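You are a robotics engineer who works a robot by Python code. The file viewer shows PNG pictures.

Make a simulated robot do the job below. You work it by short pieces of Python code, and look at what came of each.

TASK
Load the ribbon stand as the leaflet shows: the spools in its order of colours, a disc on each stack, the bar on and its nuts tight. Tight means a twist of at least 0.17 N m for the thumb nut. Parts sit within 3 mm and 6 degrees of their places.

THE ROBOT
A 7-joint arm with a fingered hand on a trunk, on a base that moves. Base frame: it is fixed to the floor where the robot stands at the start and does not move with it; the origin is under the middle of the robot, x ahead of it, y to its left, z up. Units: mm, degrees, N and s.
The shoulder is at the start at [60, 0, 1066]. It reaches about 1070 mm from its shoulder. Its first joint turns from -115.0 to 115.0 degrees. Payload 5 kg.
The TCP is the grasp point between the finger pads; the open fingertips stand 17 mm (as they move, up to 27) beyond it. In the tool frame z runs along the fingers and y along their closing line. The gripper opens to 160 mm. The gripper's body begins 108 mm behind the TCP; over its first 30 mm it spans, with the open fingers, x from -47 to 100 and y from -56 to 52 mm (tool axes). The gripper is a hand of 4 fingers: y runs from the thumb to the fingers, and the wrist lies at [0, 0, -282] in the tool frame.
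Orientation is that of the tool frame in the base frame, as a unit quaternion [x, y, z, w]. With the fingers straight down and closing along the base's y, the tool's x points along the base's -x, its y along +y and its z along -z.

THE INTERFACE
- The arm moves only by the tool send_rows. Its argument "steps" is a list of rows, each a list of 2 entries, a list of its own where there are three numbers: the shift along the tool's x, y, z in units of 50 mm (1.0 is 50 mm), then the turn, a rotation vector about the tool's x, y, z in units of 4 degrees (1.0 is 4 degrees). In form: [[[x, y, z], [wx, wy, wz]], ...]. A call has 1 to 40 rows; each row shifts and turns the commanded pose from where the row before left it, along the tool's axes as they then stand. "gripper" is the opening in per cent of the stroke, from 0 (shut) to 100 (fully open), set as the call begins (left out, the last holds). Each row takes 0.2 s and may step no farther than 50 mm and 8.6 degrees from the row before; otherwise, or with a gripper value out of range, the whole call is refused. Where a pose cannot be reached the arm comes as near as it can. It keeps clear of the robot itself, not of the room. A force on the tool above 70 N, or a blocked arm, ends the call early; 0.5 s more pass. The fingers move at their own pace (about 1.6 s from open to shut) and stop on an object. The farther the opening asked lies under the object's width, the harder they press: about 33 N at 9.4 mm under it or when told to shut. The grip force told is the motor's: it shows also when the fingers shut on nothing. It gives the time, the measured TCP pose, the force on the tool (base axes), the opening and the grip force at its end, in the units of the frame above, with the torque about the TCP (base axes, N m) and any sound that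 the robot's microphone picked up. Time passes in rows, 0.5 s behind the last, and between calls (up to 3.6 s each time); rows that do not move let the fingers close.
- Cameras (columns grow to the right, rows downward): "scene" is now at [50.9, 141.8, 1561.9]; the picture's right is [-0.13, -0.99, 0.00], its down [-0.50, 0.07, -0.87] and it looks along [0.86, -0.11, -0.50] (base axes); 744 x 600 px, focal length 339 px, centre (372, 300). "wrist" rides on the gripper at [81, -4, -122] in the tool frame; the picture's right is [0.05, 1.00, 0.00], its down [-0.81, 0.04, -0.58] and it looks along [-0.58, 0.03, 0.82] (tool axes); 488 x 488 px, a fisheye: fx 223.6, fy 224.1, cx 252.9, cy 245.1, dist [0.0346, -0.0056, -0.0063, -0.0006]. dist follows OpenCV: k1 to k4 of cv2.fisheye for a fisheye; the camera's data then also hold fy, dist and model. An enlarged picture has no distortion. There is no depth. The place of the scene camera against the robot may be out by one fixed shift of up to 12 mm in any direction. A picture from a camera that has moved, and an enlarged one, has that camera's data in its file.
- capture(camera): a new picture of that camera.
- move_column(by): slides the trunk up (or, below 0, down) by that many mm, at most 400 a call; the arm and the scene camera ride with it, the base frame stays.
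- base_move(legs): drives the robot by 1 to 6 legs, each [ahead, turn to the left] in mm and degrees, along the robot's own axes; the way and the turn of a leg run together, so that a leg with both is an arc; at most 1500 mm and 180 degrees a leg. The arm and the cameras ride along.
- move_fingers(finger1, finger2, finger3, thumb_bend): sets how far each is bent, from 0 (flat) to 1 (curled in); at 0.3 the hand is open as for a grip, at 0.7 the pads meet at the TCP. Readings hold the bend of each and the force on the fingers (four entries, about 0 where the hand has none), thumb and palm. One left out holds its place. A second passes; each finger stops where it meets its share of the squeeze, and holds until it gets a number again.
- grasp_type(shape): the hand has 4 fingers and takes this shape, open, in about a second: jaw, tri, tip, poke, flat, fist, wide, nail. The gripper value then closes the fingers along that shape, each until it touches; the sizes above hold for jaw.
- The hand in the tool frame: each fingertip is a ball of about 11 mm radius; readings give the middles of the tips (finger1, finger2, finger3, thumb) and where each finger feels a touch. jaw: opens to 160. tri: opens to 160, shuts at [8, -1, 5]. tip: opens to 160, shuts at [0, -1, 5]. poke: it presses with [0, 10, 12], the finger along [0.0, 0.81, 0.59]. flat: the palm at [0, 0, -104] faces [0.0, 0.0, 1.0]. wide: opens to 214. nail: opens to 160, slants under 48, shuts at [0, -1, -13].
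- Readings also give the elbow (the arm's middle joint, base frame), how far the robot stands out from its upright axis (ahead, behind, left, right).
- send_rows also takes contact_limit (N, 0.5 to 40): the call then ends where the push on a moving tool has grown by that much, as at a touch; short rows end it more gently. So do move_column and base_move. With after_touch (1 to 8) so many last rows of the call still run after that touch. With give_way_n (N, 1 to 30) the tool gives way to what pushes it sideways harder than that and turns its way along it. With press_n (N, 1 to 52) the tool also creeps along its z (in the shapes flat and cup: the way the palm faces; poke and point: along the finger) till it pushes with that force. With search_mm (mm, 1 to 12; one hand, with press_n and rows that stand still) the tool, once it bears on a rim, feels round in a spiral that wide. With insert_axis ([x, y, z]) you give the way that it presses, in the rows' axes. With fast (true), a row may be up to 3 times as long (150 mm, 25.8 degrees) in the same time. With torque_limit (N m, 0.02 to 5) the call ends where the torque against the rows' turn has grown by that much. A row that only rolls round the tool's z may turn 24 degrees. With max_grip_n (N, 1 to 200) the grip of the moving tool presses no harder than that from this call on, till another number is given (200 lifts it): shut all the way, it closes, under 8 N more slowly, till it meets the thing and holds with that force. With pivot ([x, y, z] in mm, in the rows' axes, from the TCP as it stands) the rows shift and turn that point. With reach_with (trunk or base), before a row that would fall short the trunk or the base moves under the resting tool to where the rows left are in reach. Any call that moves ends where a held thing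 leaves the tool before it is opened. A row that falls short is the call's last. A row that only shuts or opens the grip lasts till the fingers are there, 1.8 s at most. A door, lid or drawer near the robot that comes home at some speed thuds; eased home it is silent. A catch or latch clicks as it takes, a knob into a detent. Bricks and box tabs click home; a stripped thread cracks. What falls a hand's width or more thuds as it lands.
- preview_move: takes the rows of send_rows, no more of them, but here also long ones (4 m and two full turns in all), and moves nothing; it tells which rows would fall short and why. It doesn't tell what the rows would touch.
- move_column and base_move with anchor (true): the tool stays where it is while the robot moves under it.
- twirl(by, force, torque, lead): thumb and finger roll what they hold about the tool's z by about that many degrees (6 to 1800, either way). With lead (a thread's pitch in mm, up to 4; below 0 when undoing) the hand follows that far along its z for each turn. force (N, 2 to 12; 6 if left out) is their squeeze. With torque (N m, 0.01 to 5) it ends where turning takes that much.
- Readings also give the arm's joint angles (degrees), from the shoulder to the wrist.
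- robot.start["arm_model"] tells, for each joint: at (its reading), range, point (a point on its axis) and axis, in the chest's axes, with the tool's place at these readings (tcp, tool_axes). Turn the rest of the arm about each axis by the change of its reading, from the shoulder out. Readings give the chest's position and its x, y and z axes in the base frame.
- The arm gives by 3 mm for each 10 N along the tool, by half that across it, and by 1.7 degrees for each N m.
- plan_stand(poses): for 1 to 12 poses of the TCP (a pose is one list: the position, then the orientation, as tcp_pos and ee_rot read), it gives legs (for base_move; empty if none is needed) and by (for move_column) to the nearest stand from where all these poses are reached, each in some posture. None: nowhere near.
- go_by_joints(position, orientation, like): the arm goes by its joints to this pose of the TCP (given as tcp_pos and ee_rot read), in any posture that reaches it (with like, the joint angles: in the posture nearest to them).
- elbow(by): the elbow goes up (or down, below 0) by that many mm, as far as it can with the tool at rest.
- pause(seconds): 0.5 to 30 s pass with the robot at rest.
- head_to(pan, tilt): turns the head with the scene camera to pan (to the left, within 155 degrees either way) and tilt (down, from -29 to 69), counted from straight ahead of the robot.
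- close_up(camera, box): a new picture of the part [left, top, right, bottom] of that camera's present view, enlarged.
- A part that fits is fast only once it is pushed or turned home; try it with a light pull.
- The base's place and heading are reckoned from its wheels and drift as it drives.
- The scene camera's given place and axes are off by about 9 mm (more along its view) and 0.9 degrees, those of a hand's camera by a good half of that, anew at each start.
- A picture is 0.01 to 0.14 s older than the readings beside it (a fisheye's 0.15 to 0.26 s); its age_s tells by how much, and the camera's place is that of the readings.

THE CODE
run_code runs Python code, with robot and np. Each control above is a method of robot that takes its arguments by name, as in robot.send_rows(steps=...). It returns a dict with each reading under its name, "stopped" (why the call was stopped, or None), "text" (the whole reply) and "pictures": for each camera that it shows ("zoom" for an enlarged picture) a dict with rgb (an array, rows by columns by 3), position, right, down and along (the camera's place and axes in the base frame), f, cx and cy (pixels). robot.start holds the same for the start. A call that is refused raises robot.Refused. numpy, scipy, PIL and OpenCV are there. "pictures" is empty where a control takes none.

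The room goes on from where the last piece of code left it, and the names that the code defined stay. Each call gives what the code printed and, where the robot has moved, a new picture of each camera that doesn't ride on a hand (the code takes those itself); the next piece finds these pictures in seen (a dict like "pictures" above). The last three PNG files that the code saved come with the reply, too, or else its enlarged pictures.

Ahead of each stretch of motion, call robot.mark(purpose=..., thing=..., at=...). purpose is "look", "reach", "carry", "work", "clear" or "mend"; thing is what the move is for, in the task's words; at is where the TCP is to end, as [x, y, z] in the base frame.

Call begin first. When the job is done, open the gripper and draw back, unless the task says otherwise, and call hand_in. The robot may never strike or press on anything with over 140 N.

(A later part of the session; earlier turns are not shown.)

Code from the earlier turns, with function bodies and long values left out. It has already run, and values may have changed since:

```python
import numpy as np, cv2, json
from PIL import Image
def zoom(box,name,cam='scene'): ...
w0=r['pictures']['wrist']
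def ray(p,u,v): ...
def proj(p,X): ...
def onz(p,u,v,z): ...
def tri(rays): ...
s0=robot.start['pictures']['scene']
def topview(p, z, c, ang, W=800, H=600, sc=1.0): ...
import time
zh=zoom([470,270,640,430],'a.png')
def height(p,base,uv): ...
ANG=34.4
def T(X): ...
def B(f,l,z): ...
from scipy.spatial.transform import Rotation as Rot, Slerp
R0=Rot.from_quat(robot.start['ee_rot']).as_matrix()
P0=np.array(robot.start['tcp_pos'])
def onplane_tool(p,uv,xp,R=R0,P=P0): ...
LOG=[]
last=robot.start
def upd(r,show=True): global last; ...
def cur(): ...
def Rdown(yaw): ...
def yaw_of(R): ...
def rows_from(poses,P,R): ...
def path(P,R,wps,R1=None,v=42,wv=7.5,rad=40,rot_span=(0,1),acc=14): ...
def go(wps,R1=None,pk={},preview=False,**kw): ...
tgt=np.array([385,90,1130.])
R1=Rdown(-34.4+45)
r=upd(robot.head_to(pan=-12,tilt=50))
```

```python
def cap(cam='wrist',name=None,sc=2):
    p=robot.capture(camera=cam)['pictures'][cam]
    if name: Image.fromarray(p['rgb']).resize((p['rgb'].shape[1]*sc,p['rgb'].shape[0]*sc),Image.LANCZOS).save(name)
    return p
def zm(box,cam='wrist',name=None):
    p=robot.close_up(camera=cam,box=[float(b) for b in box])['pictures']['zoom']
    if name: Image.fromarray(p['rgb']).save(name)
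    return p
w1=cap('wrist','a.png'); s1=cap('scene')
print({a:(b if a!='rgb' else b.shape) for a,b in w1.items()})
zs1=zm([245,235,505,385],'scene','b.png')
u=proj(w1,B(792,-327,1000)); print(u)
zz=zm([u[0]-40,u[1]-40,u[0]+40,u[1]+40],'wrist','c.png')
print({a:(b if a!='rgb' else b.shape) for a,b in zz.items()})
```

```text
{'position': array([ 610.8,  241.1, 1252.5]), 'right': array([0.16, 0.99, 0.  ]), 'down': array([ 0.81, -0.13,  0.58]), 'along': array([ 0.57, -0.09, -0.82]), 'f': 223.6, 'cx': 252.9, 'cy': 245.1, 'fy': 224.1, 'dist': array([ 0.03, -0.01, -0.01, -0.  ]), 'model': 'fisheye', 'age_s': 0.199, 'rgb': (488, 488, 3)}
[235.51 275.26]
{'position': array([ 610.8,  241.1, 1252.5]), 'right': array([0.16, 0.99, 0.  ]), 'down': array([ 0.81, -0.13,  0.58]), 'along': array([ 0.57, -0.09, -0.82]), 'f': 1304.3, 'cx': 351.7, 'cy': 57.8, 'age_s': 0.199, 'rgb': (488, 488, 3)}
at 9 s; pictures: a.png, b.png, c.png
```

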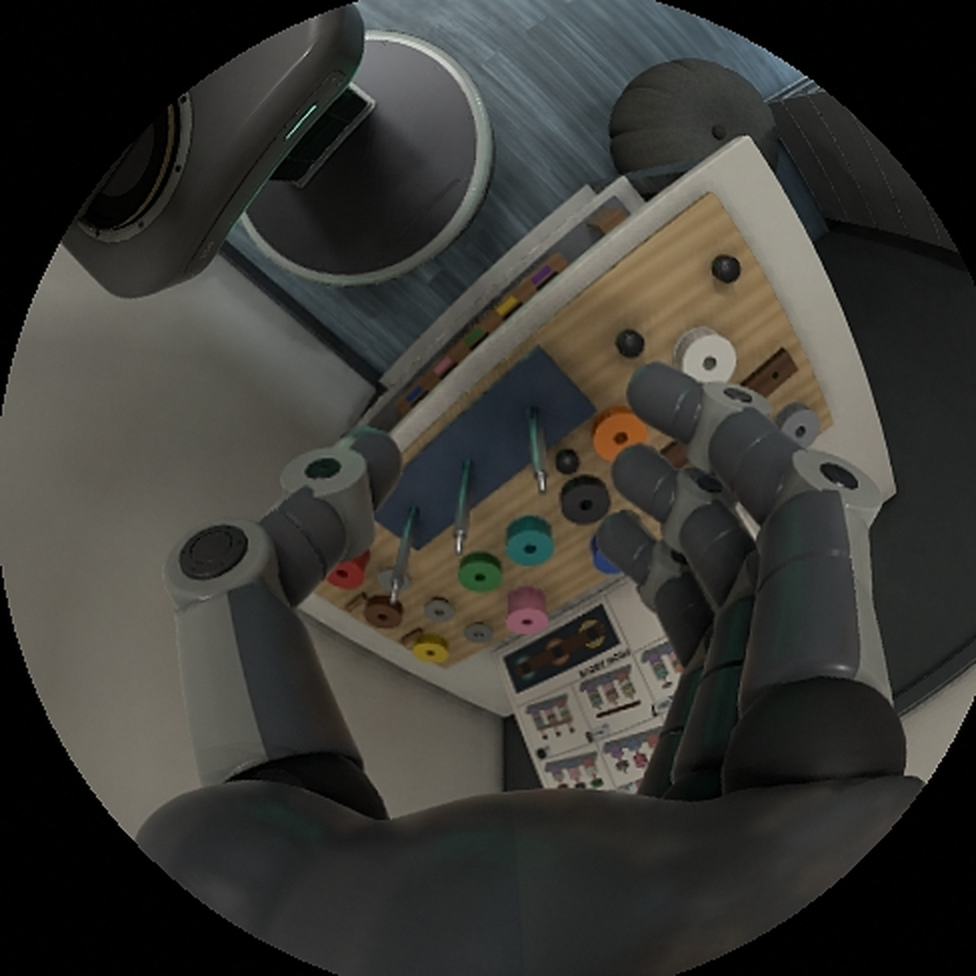

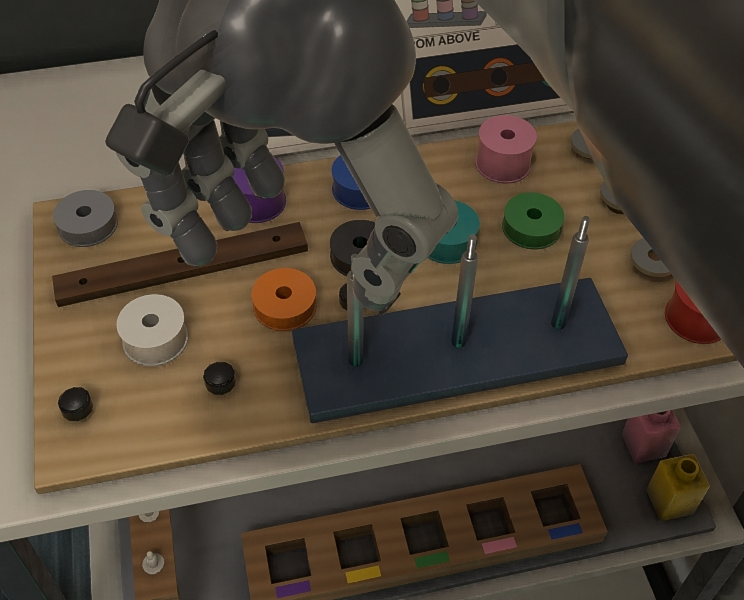

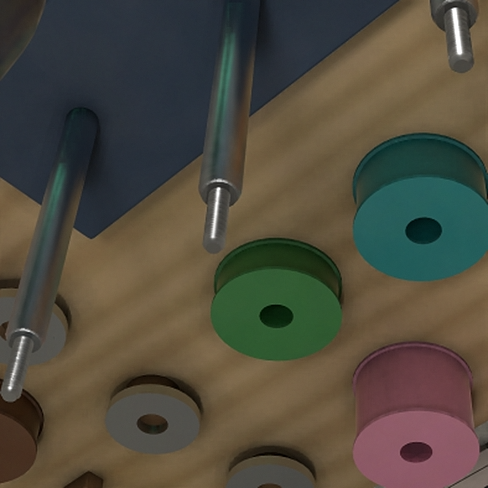

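```python
from scipy.optimize import least_squares
from scipy.ndimage import gaussian_filter, map_coordinates, gaussian_filter1d
def projN(p,X):
    d=np.asarray(X,float)-p['position']
    x,y,z=d@p['right'],d@p['down'],d@p['along']
    if p.get('model')=='fisheye':
        r=np.hypot(x,y)+1e-9; t=np.arctan2(r,z); k=p['dist']
        td=t*(1+k[0]*t**2+k[1]*t**4+k[2]*t**6+k[3]*t**8)
        return p['cx']+p['f']*td*x/r,p['cy']+p['fy']*td*y/r
    return p['cx']+p['f']*x/z,p['cy']+p['f']*y/z
def sample(p,X):
    u,v=projN(p,X)
    return cv2.remap(p['rgb'].astype('f4'),u.astype('f4'),v.astype('f4'),cv2.INTER_CUBIC,borderMode=cv2.BORDER_REPLICATE)
def zoom_at(p,X,half_mm,cam='wrist',name=None):
    u=proj(p,X); dist=np.linalg.norm(np.array(X)-p['position'])
    H,W=p['rgb'].shape[:2]
    h=max(half_mm/dist*p['f'], H/12)
    w=h*W/H
    box=[max(0,u[0]-w),max(0,u[1]-h),min(W,u[0]+w),min(H,u[1]+h)]
    return zm(box,cam,name)
EF=B(1,0,0); EL=B(0,1,0); EZ=np.array([0,0,1.])
def patch(p,c,half,sc=5,e1=-EL,e2=-EF):
    n=int(2*half*sc); g=(np.arange(n)-(n-1)/2)/sc
    a,b=np.meshgrid(g,g)
    return np.clip(sample(p,np.array(c)+a[...,None]*e1+b[...,None]*e2),0,255).astype('u1')
def sheet(ims,labels,name,cols=5):
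    h=max(i.shape[0] for i in ims); w=max(i.shape[1] for i in ims); rows=(len(ims)+cols-1)//cols
    S=np.zeros((rows*h,min(cols,len(ims))*w,3),'u1')
    for k,(im,l) in enumerate(zip(ims,labels)):
        im=np.ascontiguousarray(im.copy()); cv2.putText(im,str(l),(3,14),0,0.45,(255,255,0),1)
        S[k//cols*h:k//cols*h+im.shape[0],k%cols*w:k%cols*w+im.shape[1]]=im
    Image.fromarray(S).save(name)
pairs=dict(white=((710,362),(150,320)),orange=((621,437),(284,292)),teal=((531,548),None),green=((480,577),(534,214)),pink=((527,622),(508,134)),grey=((801,428),(84,212)))
for n,(a,b) in pairs.items():
    if b: X,e=tri([ray(w1,a[0]/2,a[1]/2),ray(zs1,*b)]); print(n,T(X),e)
X,e=tri([ray(zz,213,250),ray(zs1,472,238)]); print('postM top',T(X),e)
X,e=tri([ray(zz,12,398),ray(zs1,586,218)]); print('postR top',T(X),e)
for n,uv,z in [('red',(347,573),903),('brown',(383,615),880),('yellow',(430,653),878),('pink',(527,622),903),('green',(480,577),880),('teal',(531,548),887),('black',(586,505),880),('orange',(621,437),880),('white',(710,362),889),('grey',(801,428),880),('d1',(478,634),872),('d2',(438,609),872),('d3',(393,580),872),('n1',(726,269),876),('n2',(630,343),876),('n3',(568,462),876),('pL',(542,490),1006),('pM',(459,552),1006),('pR',(394,601),1006),('pLb',(534,412),875),('pMb',(466,464),875),('pRb',(414,511),875)]:
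    print(n,T(onz(w1,uv[0]/2,uv[1]/2,z)))
```

```text
white [839.95 -93.36 909.25] [3.479350863754606, 3.4793508637545933]
orange [ 843.37 -198.78  910.98] [0.10597462880866537, 0.10597462880843649]
green [ 906.16 -441.04  876.36] [1.9030896174875238, 1.9030896174875576]
pink [ 997.53 -445.81  892.03] [2.8248562209081083, 2.8248562209075065]
grey [970.17 -47.34 906.43] [5.110505063178414, 5.110505063178282]
postM top [ 783.9  -331.49 1007.76] [0.6768906214882431, 0.6768906214883353]
postR top [ 788.06 -421.55 1001.4 ] [0.16252784771735698, 0.16252784771752238]
red [ 776.99 -530.68  903.  ]
brown [ 865.59 -587.67  880.  ]
yellow [ 967.17 -610.33  878.  ]
pink [ 982.84 -434.76  903.  ]
green [ 901.45 -436.56  880.  ]
teal [ 903.02 -356.98  887.  ]
black [ 902.77 -278.62  880.  ]
orange [ 861.74 -203.44  880.  ]
white [850.37 -93.85 889.  ]
grey [988.6  -43.17 880.  ]
d1 [ 986.62 -528.62  872.  ]
d2 [ 912.35 -528.26  872.  ]
d3 [ 837.11 -528.51  872.  ]
n1 [794.76 -31.38 876.  ]
n2 [ 793.53 -141.41  876.  ]
n3 [ 850.52 -260.44  876.  ]
pL [ 783.   -247.86 1006.  ]
pM [ 783.24 -330.5  1006.  ]
pR [ 784.32 -414.67 1006.  ]
pLb [ 787.05 -249.25  875.  ]
pMb [ 782.93 -336.05  875.  ]
pRb [ 784.78 -420.22  875.  ]
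at 9 s; pictures: none, as the robot has not moved
```

```python
OBJ={}
for n,(f,l,z,r,rh) in dict(red=(777,-532,903,27.5,7),brown=(866,-590,880,27.5,7),yellow=(968,-612,878,27.5,7),pink=(984,-436,903,27.5,7),green=(902,-437,880,27.5,7),teal=(903,-357,887,27.5,7),black=(903,-278,880,27.5,7),orange=(861,-203,880,27.5,7),white=(850,-94,889,27.5,7),grey=(990,-43,880,27.5,7),blue=(986,-296,887,27.5,7),purple=(988,-199,901,27.5,7),d1=(987,-528,872,22,7),d2=(912,-528,872,22,7),d3=(837,-528,872,22,7),b1=(926,-38,872,0,4),b2=(930,-123,872,0,4),b3=(935,-208,872,0,4),n1=(795,-31,876,12,0),n2=(793,-141,876,12,0),n3=(850,-260,876,12,0)).items():
    OBJ[n]=dict(X=B(f,l,z),r=r,rh=rh)
POST=dict(L=B(784,-248,983),M=B(784,-333,983),R=B(784,-418,983))
VIEWS=[]
def visible(p,X,lim=62):
    d=np.array(X)-p['position']; d/=np.linalg.norm(d)
    if p.get('model')=='fisheye': return d@p['along']>np.cos(np.radians(lim))
    u=proj(p,X); return 10<u[0]<734 and 10<u[1]<590
def take(cam='wrist',names=None,posts='LMR',full=None):
    p=cap(cam,full); V=dict(cam=cam,p=p,z={},tcp=np.array(last['tcp_pos']),q=np.array(last['ee_rot']),id=len(VIEWS),w=last['gripper_width'],tips=np.array(last['fingertips']))
    for n in (OBJ if names is None else names):
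        if visible(p,OBJ[n]['X']):
            try: V['z'][n]=zoom_at(p,OBJ[n]['X'],max(OBJ[n]['r'],10)+14,cam)
            except robot.Refused as e: print(n,e)
    for n in posts:
        if visible(p,POST[n]):
            try:
                V['z']['P'+n]=zoom_at(p,POST[n]+[0,0,0],38,cam)
                V['z']['Q'+n]=zoom_at(p,POST[n]+[0,0,-75],42,cam)
            except robot.Refused as e: print(n,e)
    VIEWS.append(V); return V
t0=time.time(); V1=take(); print(time.time()-t0)
ns=[n for n in OBJ if n in V1['z']]
sheet([patch(V1['z'][n],OBJ[n]['X'],40,3) for n in ns],ns,'a.png',5)
def vpatch(p,c,hw,z0,z1,sc=6):
    d=np.array(c)-p['position']; d[2]=0; d/=np.linalg.norm(d); e=np.array([d[1],-d[0],0])
    a=np.arange(-hw*sc,hw*sc+1)/sc; zs=np.arange(z1*sc,z0*sc-1,-1)/sc
    A,Z=np.meshgrid(a,zs)
    X=np.array([c[0],c[1],0])+A[...,None]*e+Z[...,None]*EZ
    return np.clip(sample(p,X),0,255).astype('u1'),e
sheet([vpatch(V1['z'][k+n],POST[n],18,*zr,5)[0] for k,zr in (('P',(940,1025)),('Q',(860,945))) for n in 'LMR'],list('LMRLMR'),'b.png',6)
```

```text
35.454811573028564
at 9 s; pictures: a.png, b.png
```

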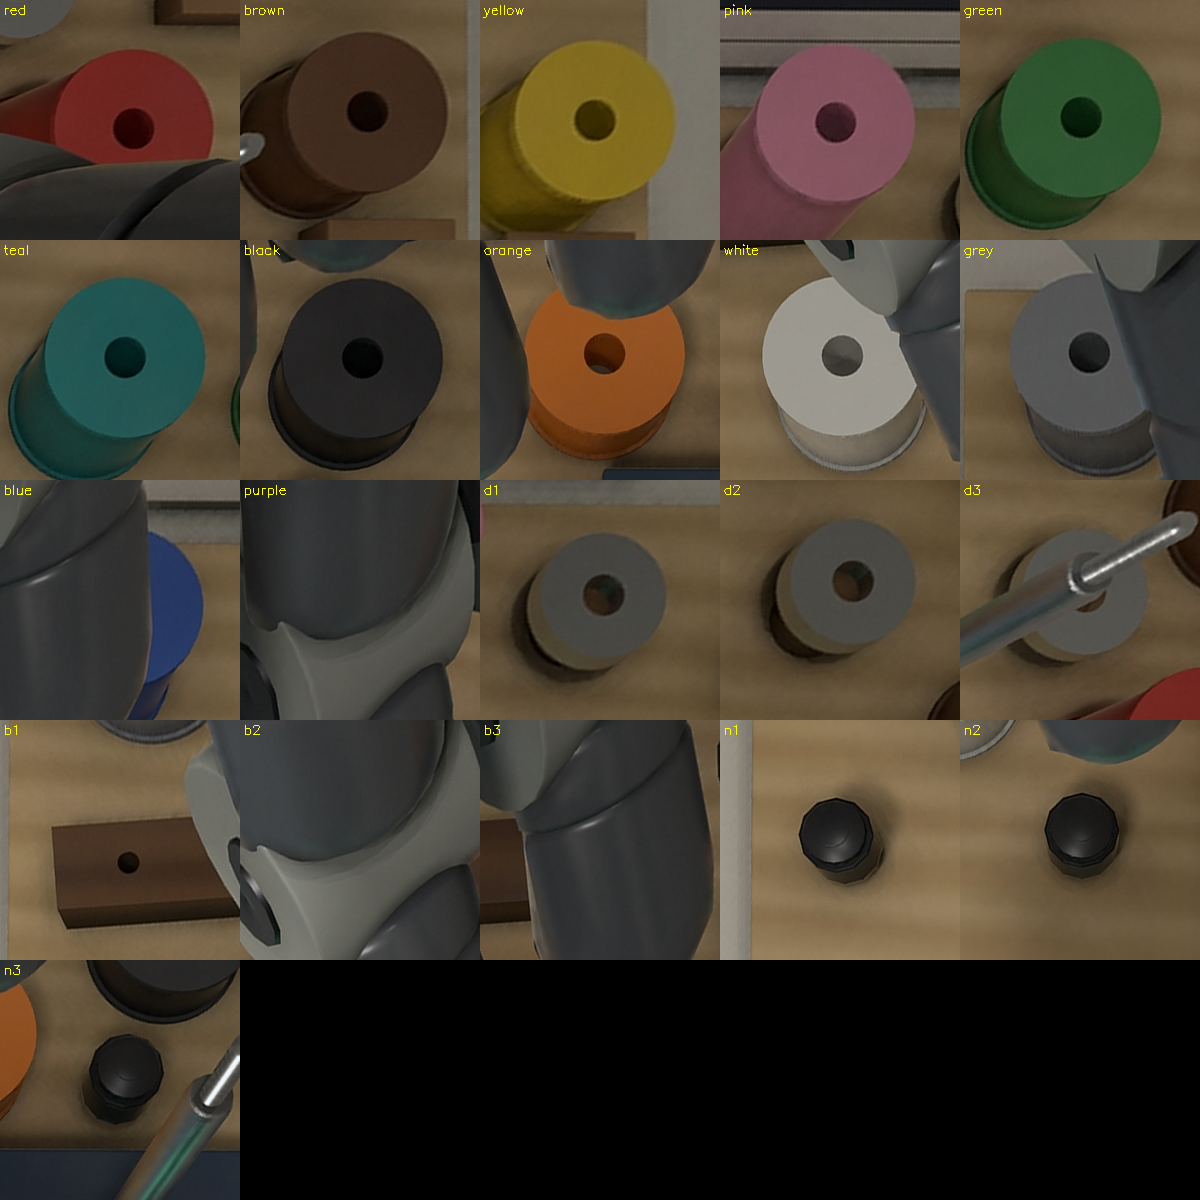

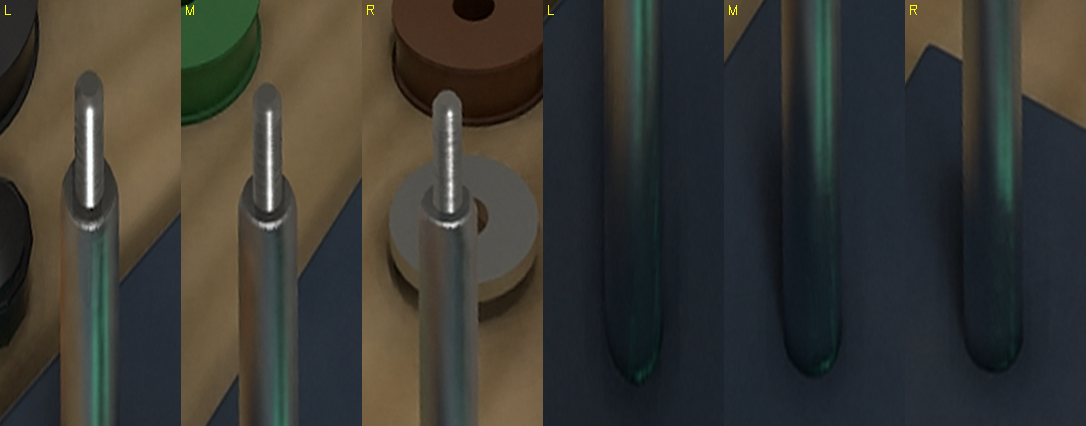

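```python
def fit_circle(p,c,r,search=5,rtol=1.0,nang=72,sign=0,plane=None,coarse=True):
    # circle of radius about r round c in the horizontal plane (or plane=(e1,e2)); returns centre, radius, inlier share, rms
    e1,e2=(EF,EL) if plane is None else plane
    c=np.array(c,float); sc=6; half=r+search+rtol+3; n=int(2*half*sc)|1; g=(np.arange(n)-(n-1)/2)/sc
    a,b=np.meshgrid(g,g,indexing='ij')
    im=sample(p,c+a[...,None]*e1+b[...,None]*e2); im=np.log(np.clip(im,0,255)+12)
    im=gaussian_filter(im,(1.2,1.2,0))
    ga=np.gradient(im,axis=0); gb=np.gradient(im,axis=1)
    th=np.arange(nang)*2*np.pi/nang; cs,sn=np.cos(th),np.sin(th)
    def strength(A,Bb):
        ia=A*sc+(n-1)/2; ib=Bb*sc+(n-1)/2
        d=np.stack([map_coordinates(ga[...,k],[ia,ib],order=1)*cs+map_coordinates(gb[...,k],[ia,ib],order=1)*sn for k in range(3)],-1)
        return np.clip(sign*d.sum(-1)/1.7,0,None) if sign else np.linalg.norm(d,axis=-1)
    o=np.arange(-search,search+.01,0.35); best=(-1,)
    for rr in np.arange(r-rtol,r+rtol+.01,0.33):
        A=o[:,None,None]+rr*cs+0*o[None,:,None]; Bb=o[None,:,None]+rr*sn+0*o[:,None,None]
        s=np.sqrt(strength(A,Bb)).mean(-1); i,j=np.unravel_index(s.argmax(),s.shape)
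        if s[i,j]>best[0]: best=(s[i,j],o[i],o[j],rr)
    _,ca,cb,rr=best
    for w in (0.8,0.5):
        dr=np.arange(-w,w+.001,0.04)
        s=strength(ca+(rr+dr)[:,None]*cs,cb+(rr+dr)[:,None]*sn)
        k=s.argmax(0); mx=s.max(0); ok=(k>0)&(k<len(dr)-1)&(mx>0.2*np.median(mx))
        pa=ca+(rr+dr[k])*cs; pb=cb+(rr+dr[k])*sn
        if ok.sum()<8: return c,r,0,9
        sol=least_squares(lambda x:np.hypot(pa[ok]-x[0],pb[ok]-x[1])-x[2],[ca,cb,rr],loss='cauchy',f_scale=0.1)
        ca,cb,rr=sol.x; res=sol.fun
    inl=np.abs(res)<0.25
    return c+ca*e1+cb*e2,rr,inl.sum()/nang,float(np.sqrt(np.mean(res[inl]**2))) if inl.any() else 9
def measure(V,names=None,search=7,show='a.png',skip=(),thr=0.6):
    V.setdefault('m',{}); ims=[];lab=[]
    for n in (names or OBJ):
        if n not in V['z'] or n in skip: continue
        O=OBJ[n]; p=fix(V['z'][n],V)
        if O['rh']: c,r,q,e=fit_circle(p,O['X'],6.8 if O['rh']>5 else 3.6,search,0.6,sign=1)
        else: c,r,q,e=fit_circle(p,O['X'],12,search,0.8,sign=1)
        out=(None,0,0,0)
        if O['r']>15 and q>0.4: out=fit_circle(p,c,26.7 if O['r']>25 else 20.8,0.7,1.5)
        im=patch(p,O['X'],36,3); d=T(c-O['X']); 
        cc=(int((107.5-d[1]*3)*16),int((107.5-d[0]*3)*16))
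        for rr in (r,out[1]):
            for t in np.arange(0,6.28,0.4): cv2.circle(im,(int(cc[0]+rr*48*np.cos(t)),int(cc[1]+rr*48*np.sin(t))),12,(0,255,0) if q>thr else (255,0,0),-1,shift=4)
        ims.append(im); lab.append('%s q%.2f r%.2f R%.2f'%(n,q,r,out[1]))
        if q>thr: V['m'][n]=dict(uv=np.array(projN(p,c)),r=r,R=out[1],qR=out[2],z=c[2],cz=p['position'][2],q=q)
        else: V['m'].pop(n,None)
    if show: sheet(ims,lab,show,5)
CAL=dict(t=np.zeros(3),w=np.zeros(3))
def fix(p,V=None,cal=None):
    cal=cal or CAL
    if V is not None and V['cam']!='wrist': return p
    q=dict(p); M=np.column_stack([p['right'],p['down'],p['along']]); U,_,Vt=np.linalg.svd(M); M=U@Vt
    q['position']=p['position']+M@cal['t']; M=M@Rot.from_rotvec(np.radians(cal['w'])).as_matrix()
    q['right'],q['down'],q['along']=M.T
    return q
measure(V1,show='a.png',skip=('blue','purple','b2','b3','d3'))
robot.mark(purpose='reach',thing='red spool',at=[float(x) for x in B(777,-532,898)])
r=go([B(775,-400,1070)],Rdown(37),gripper=48)
V2=take(full='b.png'); measure(V2,show='c.png')
```

```text
t 10.9 stop None | T [ 774.48 -397.83 1070.  ] yaw 36.96 zax [0.08 0.08] F [ 0.55 -0.26  0.6 ] Tq [-0.03  0.03 -0.01] w 76.1 gf 0.0
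   n 8 err [-0.52  2.17  0.  ] [ 0.11 -0.02 -0.04]
at 11 s; pictures: scene, a.png, b.png, c.png
```

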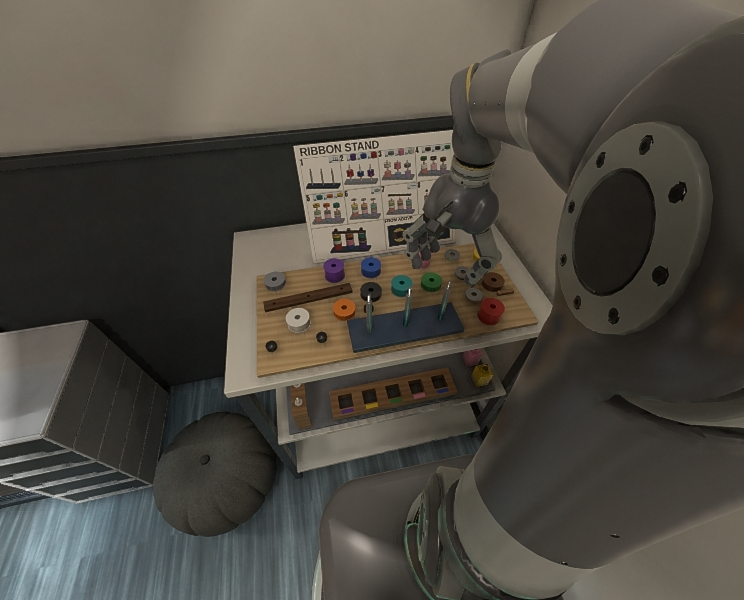

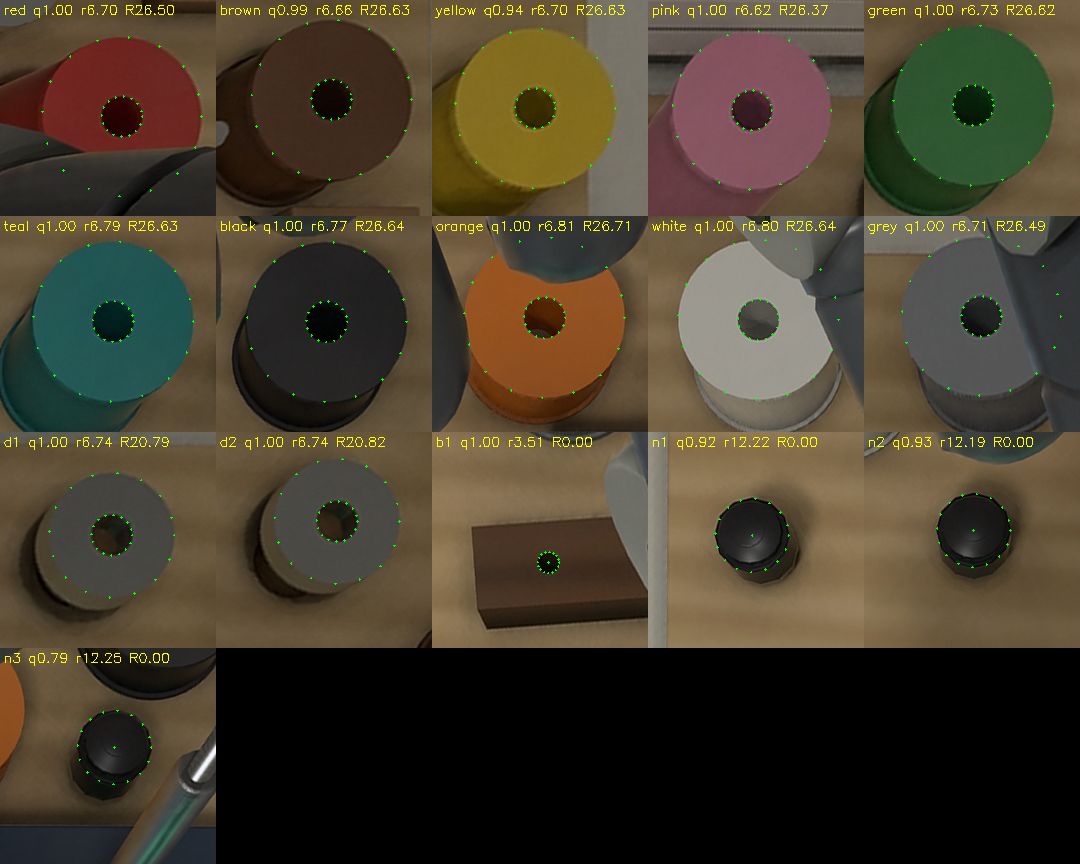

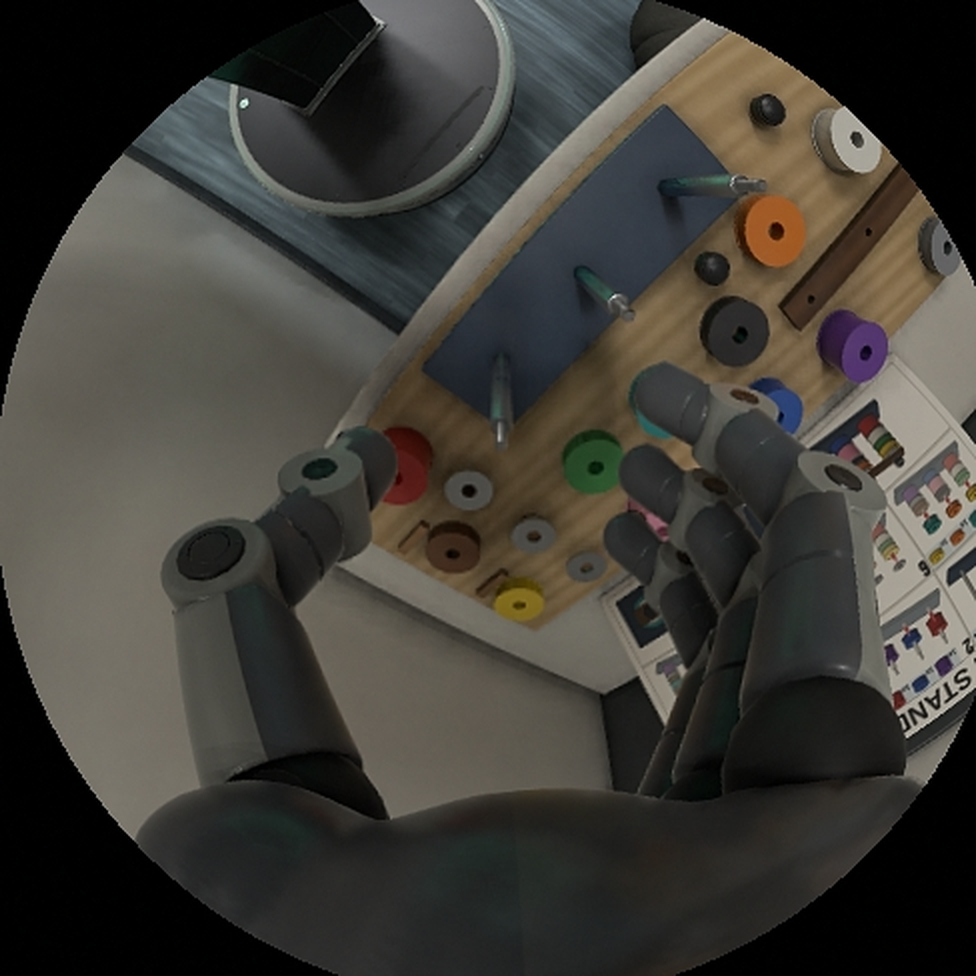

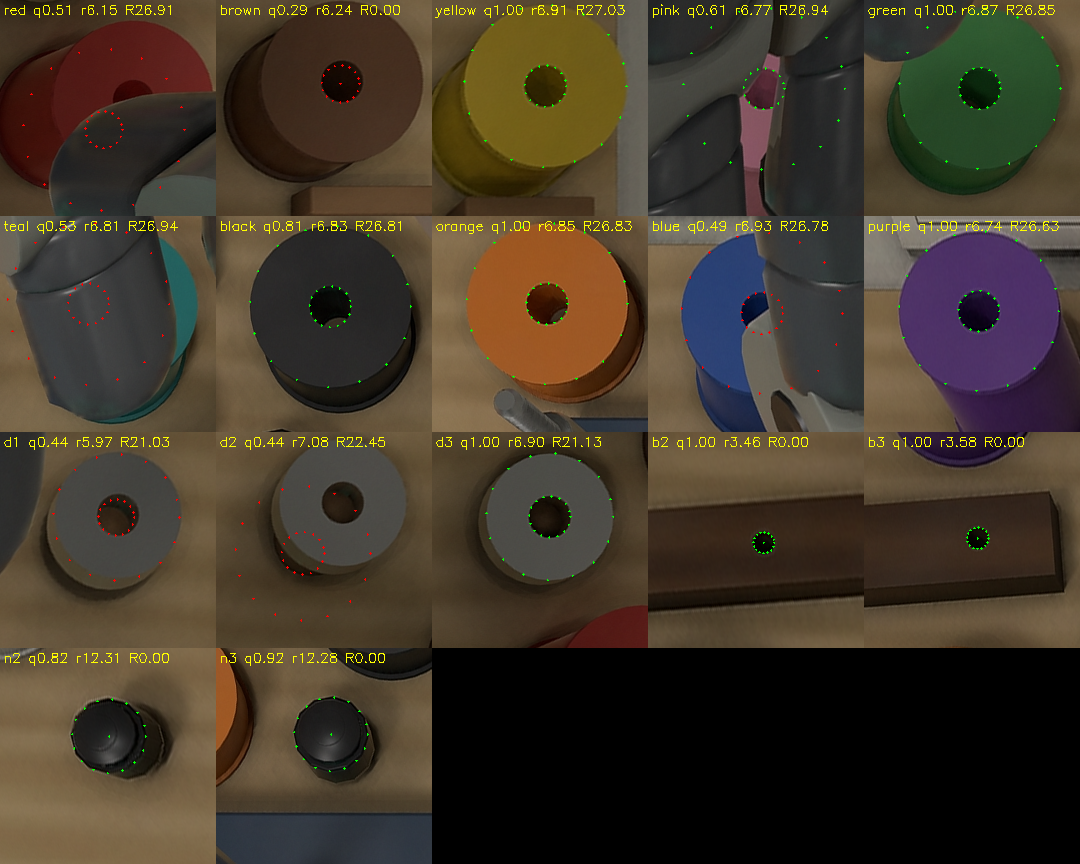

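```python
measure(V2,search=11,show=None,skip=('red','pink','teal','blue'))
S2=take('scene'); measure(S2,search=12,show='a.png')
def fit_post(p,c,z0,z1,w,search=5,tolw=0.6):
    im,e=vpatch(p,c,int(w/2+search+3),z0,z1,8); hw=int(w/2+search+3)
    L=gaussian_filter(np.log(im.astype(float)+12),(4,1.0,0)); g=np.linalg.norm(np.gradient(L,axis=1),axis=2)
    prof=np.sqrt(g).mean(0); a=np.arange(-hw*8,hw*8+1)/8
    from scipy.interpolate import CubicSpline
    cs=CubicSpline(a,prof); o=np.arange(-search,search,0.02); ws=np.arange(w-tolw,w+tolw,0.04)
    S=cs(o[:,None]-ws/2)+cs(o[:,None]+ws/2); i,j=np.unravel_index(S.argmax(),S.shape)
    X=np.array([c[0],c[1],(z0+z1)/2])+o[i]*e
    for s_ in(-1,1): im[::6,int(round((o[i]+s_*ws[j]/2+hw)*8))]=(255,255,0)
    return X,ws[j],im
def measure_posts(V,segs=((945,975,'P'),(905,935,'Q')),search=5,show='b.png',which='LMR',skip=()):
    V['pm']={}; ims=[];lab=[]
    for n in which:
        for sg in segs:
            z0,z1,k=sg[:3]; w=sg[3] if len(sg)>3 else 11.9
            if k+n not in V['z'] or (n,z0) in skip: continue
            p=fix(V['z'][k+n],V); X,wd,im=fit_post(p,POST[n],z0,z1,w,search)
            V['pm'][(n,z0)]=dict(key=k+n,uv=np.array(projN(p,X)),z=X[2],w=wd); ims.append(im); lab.append('%s%d w%.2f'%(n,z0,wd))
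    if show and ims: sheet(ims,lab,show,6)
    return ims,lab
A=[];Lb=[]
for V in (V1,V2,S2):
    a,l=measure_posts(V,show=None,search=9); A+=a;Lb+=l
sheet(A,Lb,'b.png',6)
```

```text
at 11 s; pictures: a.png, b.png
```

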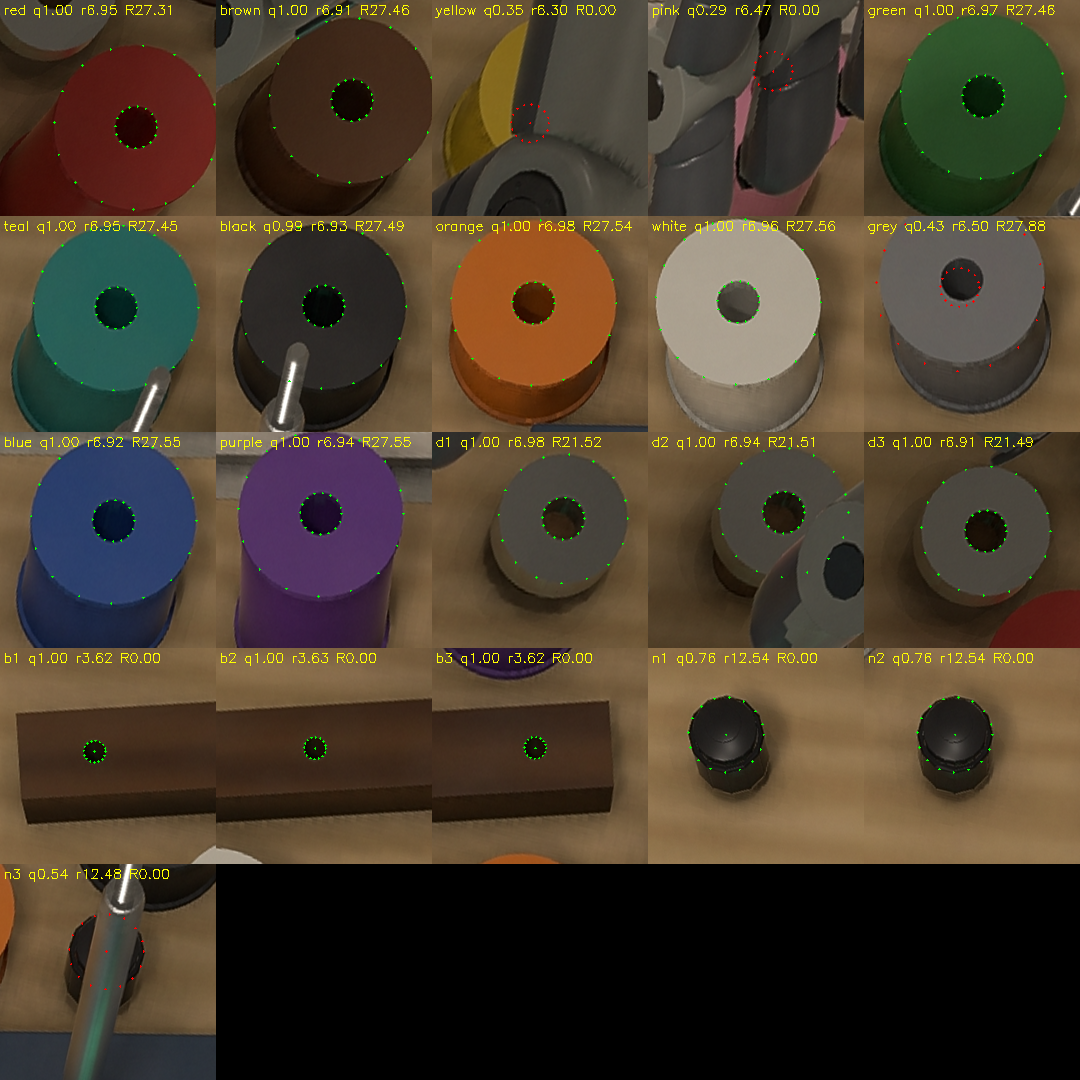

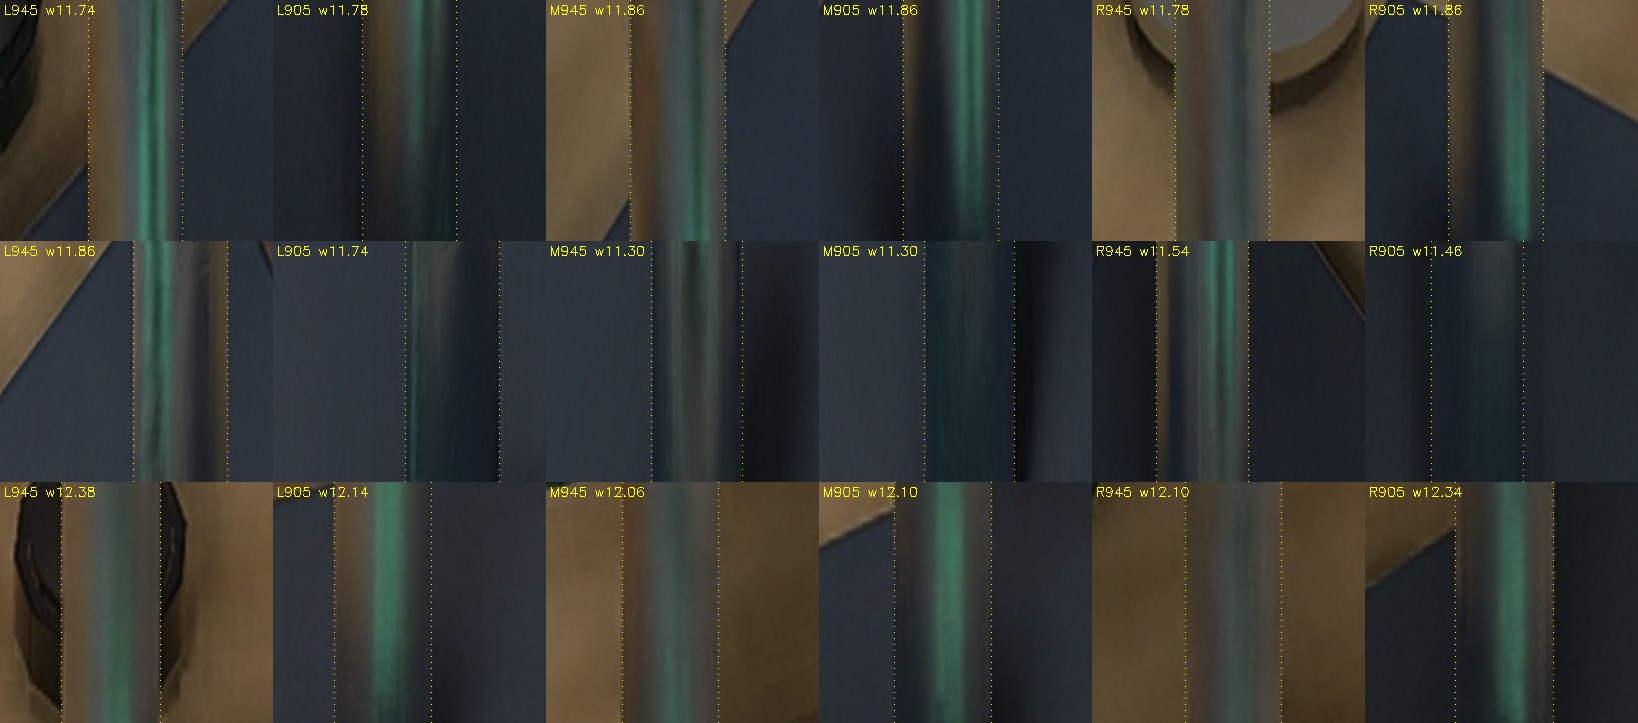

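```python
measure(S2,names=['grey'],search=17,show=None)
for k in (('M',905),('M',945),('R',905),('L',905)): V2['pm'].pop(k,None)
def pose_fix(p,t,w):
    q=dict(p); Rw=Rot.from_rotvec(np.radians(w)).as_matrix()
    q['position']=p['position']+t
    for k in('right','down','along'): q[k]=Rw@p[k]
    return q
RAD=dict(spool=26.9,disc=21.0)
def BA(views,verbose=True,sp=0.35,sw=0.07):
    names=sorted({n for V in views for n in V.get('m',{})})
    x0=np.r_[CAL['t'],CAL['w'],RAD['spool'],RAD['disc'],np.concatenate([POST[n][:2] for n in 'LMR']),np.concatenate([OBJ[n]['X'] for n in names]),np.concatenate([V.get('d',np.zeros(6)) for V in views])]
    no=14; nv=no+3*len(names); idx={n:i for i,n in enumerate(names)}
    Xp={n:OBJ[n]['X'].copy() for n in names}
    camrays=[]
    for V in views:
        L=[]
        for n,m in V.get('m',{}).items():
            p=V['z'][n]; L.append((n,np.array([(m['uv'][0]-p['cx'])/p['f'],(m['uv'][1]-p['cy'])/p['f'],1]),m))
        P=[]
        for (n,z0),m in V.get('pm',{}).items():
            p=V['z'][m['key']]; P.append((n,np.array([(m['uv'][0]-p['cx'])/p['f'],(m['uv'][1]-p['cy'])/p['f'],1]),m))
        camrays.append((L,P))
    def res(x,lab=None):
        cal=dict(t=x[:3],w=x[3:6]); out=[*(x[:3]/4),*(x[3:6]/0.5)]
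        if lab is not None: lab+=['cal']*6
        for n in names:
            out+=list((x[no+3*idx[n]:no+3*idx[n]+3]-Xp[n])/40)
            if lab is not None: lab+=['prior']*3
        for k,V in enumerate(views):
            d=x[nv+6*k:nv+6*k+6]; wr=V['cam']=='wrist'
            out+=list(d[:3]/(sp if wr else V.get('sp',12)))+list(d[3:]/(sw if wr else V.get('sw',1.0)))
            if lab is not None: lab+=['pose%d'%V['id']]*6
            p=pose_fix(fix(V['p'],V,cal),d[:3],d[3:]); M=np.column_stack([p['right'],p['down'],p['along']]); o=p['position']
            L,P=camrays[k]
            for n,rc,m in L:
                X=x[no+3*idx[n]:no+3*idx[n]+3]; c=M.T@(X-o); dist=np.linalg.norm(c); c/=dist; a=rc/np.linalg.norm(rc)
                sg=(0.06+dist*0.0002)*(5 if n[0]=='n' else 1)
                e=np.cross(a,c)*dist/sg; out+=list(e)
                if lab is not None: lab+=['%d %s'%(V['id'],n)]*3
                if m['qR']>0.6:
                    Rt=x[6] if OBJ[n]['r']>25 else x[7]
                    out.append((m['R']*(o[2]-X[2])/(m['cz']-m['z'])-Rt)/0.08)
                    if lab is not None: lab.append('%d %s R'%(V['id'],n))
            for n,rc,m in P:
                i='LMR'.index(n); xy=x[8+2*i:10+2*i]; dd=(M@rc)[:2]; dd/=np.linalg.norm(dd); q=xy-o[:2]
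                out.append((dd[0]*q[1]-dd[1]*q[0])/0.2)
                if lab is not None: lab.append('%d post%s'%(V['id'],n))
        return np.array(out)
    sol=least_squares(res,x0,loss='soft_l1',f_scale=2.0,x_scale='jac',max_nfev=60); x=sol.x
    CAL['t'],CAL['w']=x[:3].copy(),x[3:6].copy(); RAD['spool'],RAD['disc']=x[6],x[7]
    for i,n in enumerate('LMR'): POST[n][:2]=x[8+2*i:10+2*i]
    for n in names: OBJ[n]['X']=x[no+3*idx[n]:no+3*idx[n]+3].copy()
    for k,V in enumerate(views): V['d']=x[nv+6*k:nv+6*k+6].copy()
    lab=[]; rr=res(x,lab); C=np.linalg.pinv(sol.jac.T@sol.jac); sd=np.sqrt(np.diag(C))
    print('rms',np.sqrt(np.mean(rr**2)).round(2),'cal',CAL['t'],CAL['w'],'sd',sd[:6],'R',x[6:8])
    print('big',[(l,round(float(v),1)) for l,v in zip(lab,rr) if abs(v)>3])
    for i,n in enumerate('LMR'): print(n,T(POST[n]),sd[8+2*i:10+2*i])
    if verbose:
        for n in names: print(n,T(OBJ[n]['X']),sd[no+3*idx[n]:no+3*idx[n]+3])
        for V in views: print(V['id'],V['cam'],T(V['d'][:3]),T(V['d'][3:]))
BA(VIEWS)
```

```text
rms 0.62 cal [-2.87 -0.34 -1.78] [-0.19  0.55 -0.28] sd [3.68 3.48 3.59 0.18 0.16 0.21] R [26.81 20.86]
big []
L [ 786.96 -249.22  983.  ] [3.74 3.88]
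M [ 787.38 -334.1   983.  ] [3.75 3.83]
R [ 788.06 -419.2   983.  ] [3.76 3.8 ]
b1 [918.62 -38.64 873.95] [4.39 4.64 4.49]
b2 [ 926.43 -123.18  872.93] [4.21 4.3  3.9 ]
b3 [ 933.68 -207.75  872.79] [4.16 4.22 3.89]
black [ 907.28 -278.46  880.61] [4.04 4.1  3.84]
blue [ 987.22 -295.68  889.98] [4.72 4.34 4.28]
brown [ 875.35 -594.87  880.75] [4.12 4.02 3.9 ]
d1 [ 994.13 -528.24  875.09] [4.49 4.22 3.98]
d2 [ 922.8  -531.11  875.58] [4.27 4.08 3.97]
d3 [ 843.32 -528.24  876.09] [3.95 3.93 3.94]
green [ 908.18 -438.37  880.62] [4.05 4.03 3.87]
grey [995.45 -42.55 880.33] [4.58 4.75 4.21]
n1 [795.69 -29.06 877.57] [4.21 4.87 6.16]
n2 [ 796.27 -141.16  877.99] [3.94 4.08 4.08]
n3 [ 854.63 -261.48  878.32] [4.02 4.07 4.22]
orange [ 865.42 -203.84  880.57] [3.99 4.07 3.83]
pink [ 993.65 -438.23  900.08] [4.31 4.21 3.9 ]
purple [ 991.71 -198.05  900.84] [4.29 4.35 3.88]
red [ 779.9  -541.8   900.89] [3.84 3.82 3.86]
teal [ 908.18 -358.74  887.93] [4.11 4.05 3.92]
white [852.73 -93.33 888.74] [4.04 4.19 3.95]
yellow [ 975.31 -611.28  879.82] [4.7  4.24 3.99]
0 wrist [ 0.18 -0.09  0.7 ] [-0.08 -0.07  0.08]
1 wrist [-0.19  0.1  -0.67] [ 0.09  0.05 -0.07]
2 scene [  4.26 -14.08 -14.16] [-0.15 -0.2   1.31]
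at 11 s; pictures: none, as the robot has not moved
```

```python
# nominal camera in the tool frame
def camM(p): 
    M=np.column_stack([p['right'],p['down'],p['along']]); U,_,Vt=np.linalg.svd(M); return U@Vt
acc=[]
for p,P,q in [(w0,robot.start['tcp_pos'],robot.start['ee_rot']),(V1['p'],V1['tcp'],V1['q']),(V2['p'],V2['tcp'],V2['q'])]:
    R=Rot.from_quat(q).as_matrix(); acc.append((R.T@(p['position']-np.array(P)),Rot.from_matrix(R.T@camM(p)).as_rotvec())); print(acc[-1][0],np.degrees(acc[-1][1]))
CT=np.mean([a[0] for a in acc],0); CR=Rot.from_rotvec(np.mean([a[1] for a in acc],0)).as_matrix()
def toolcam(p,cal=None):
    q=dict(p); q['position']=CT.copy(); q['right'],q['down'],q['along']=CR.T
    return fix(q,None,cal)
tips=np.array(last['fingertips']); print(tips)
TZ=[];ims=[]
for i in range(4):
    z=zoom_at(toolcam(V2['p']),tips[i],24); TZ.append(z); q=toolcam(z); im=z['rgb'].copy()
    d=tips[i]-q['position']; D=np.linalg.norm(d); d/=D; e1=np.cross(d,[0,0,1.]); e1/=np.linalg.norm(e1); e2=np.cross(d,e1)
    for t in np.arange(0,6.28,0.1):
        u=proj(q,tips[i]+11.03*(np.cos(t)*e1+np.sin(t)*e2)); cv2.circle(im,(int(u[0]),int(u[1])),1,(255,255,0),-1)
    ims.append(im)
sheet(ims,range(4),'a.png',2)
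```

```text
[  81.46   -4.6  -121.36] [-28.12 -26.61  84.05]
[  82.1    -4.12 -120.99] [-27.98 -26.76  84.17]
[  80.79   -4.73 -121.88] [-28.27 -26.74  83.94]
[[ 30.3  47.9   6.5]
 [ -0.5  48.7   5.6]
 [-30.   48.9   6.4]
 [ -0.1 -50.6   3.5]]
at 11 s; pictures: a.png
```

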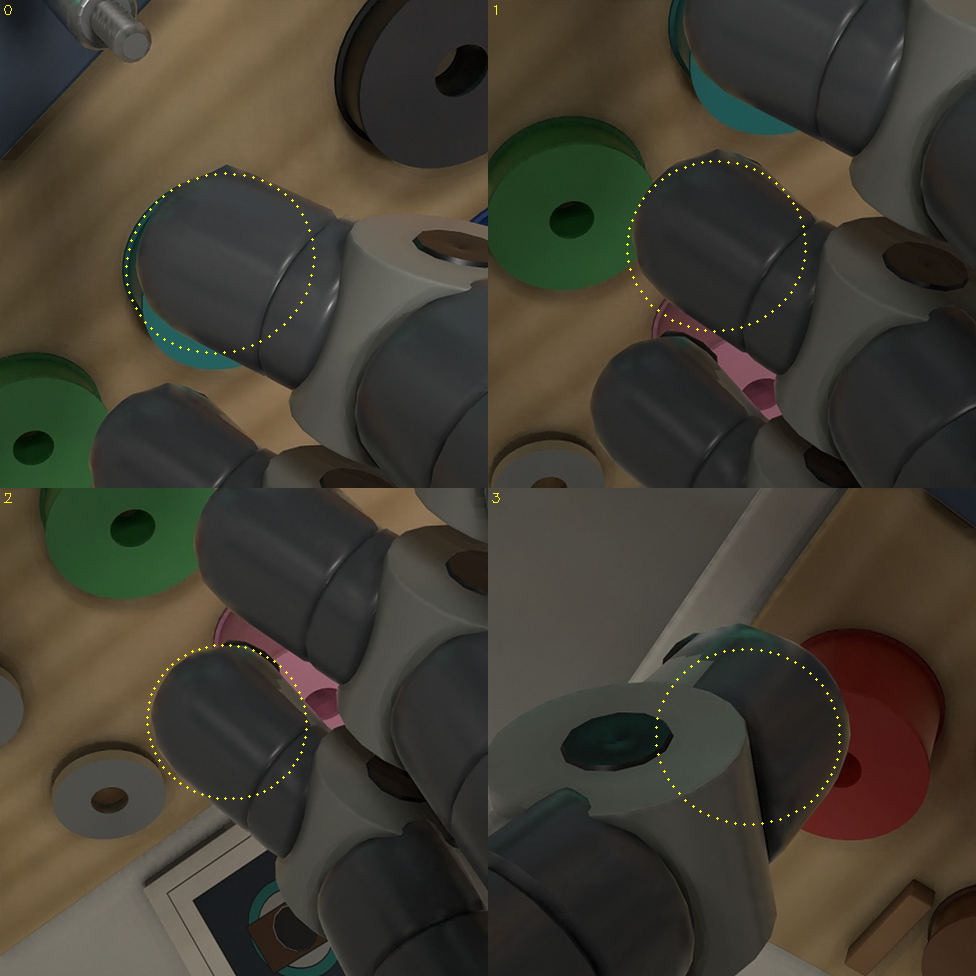

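```python
Xr=OBJ['red']['X']
r=go([[Xr[0],Xr[1],1060],[Xr[0],Xr[1],940]],Rdown(28),pk=dict(rad=70,rot_span=(0,0.7)))
V3=take(names=['red','brown','d3','d2','d1','yellow','green','teal','pink','black'],posts='RM',full='b.png'); measure(V3,show='c.png',search=5)
measure_posts(V3,show='a.png',search=4)
```

```text
t 13.0 stop None | T [ 778.85 -542.62  940.8 ] yaw 28.06 zax [0. 0.] F [-0.97  0.18 -0.1 ] Tq [-0.02 -0.03  0.03] w 76.1 gf 0.1
   n 8 err [-1.05 -0.82  0.8 ] [-0.    0.    0.06]
at 13 s; pictures: scene, b.png, c.png, a.png
```

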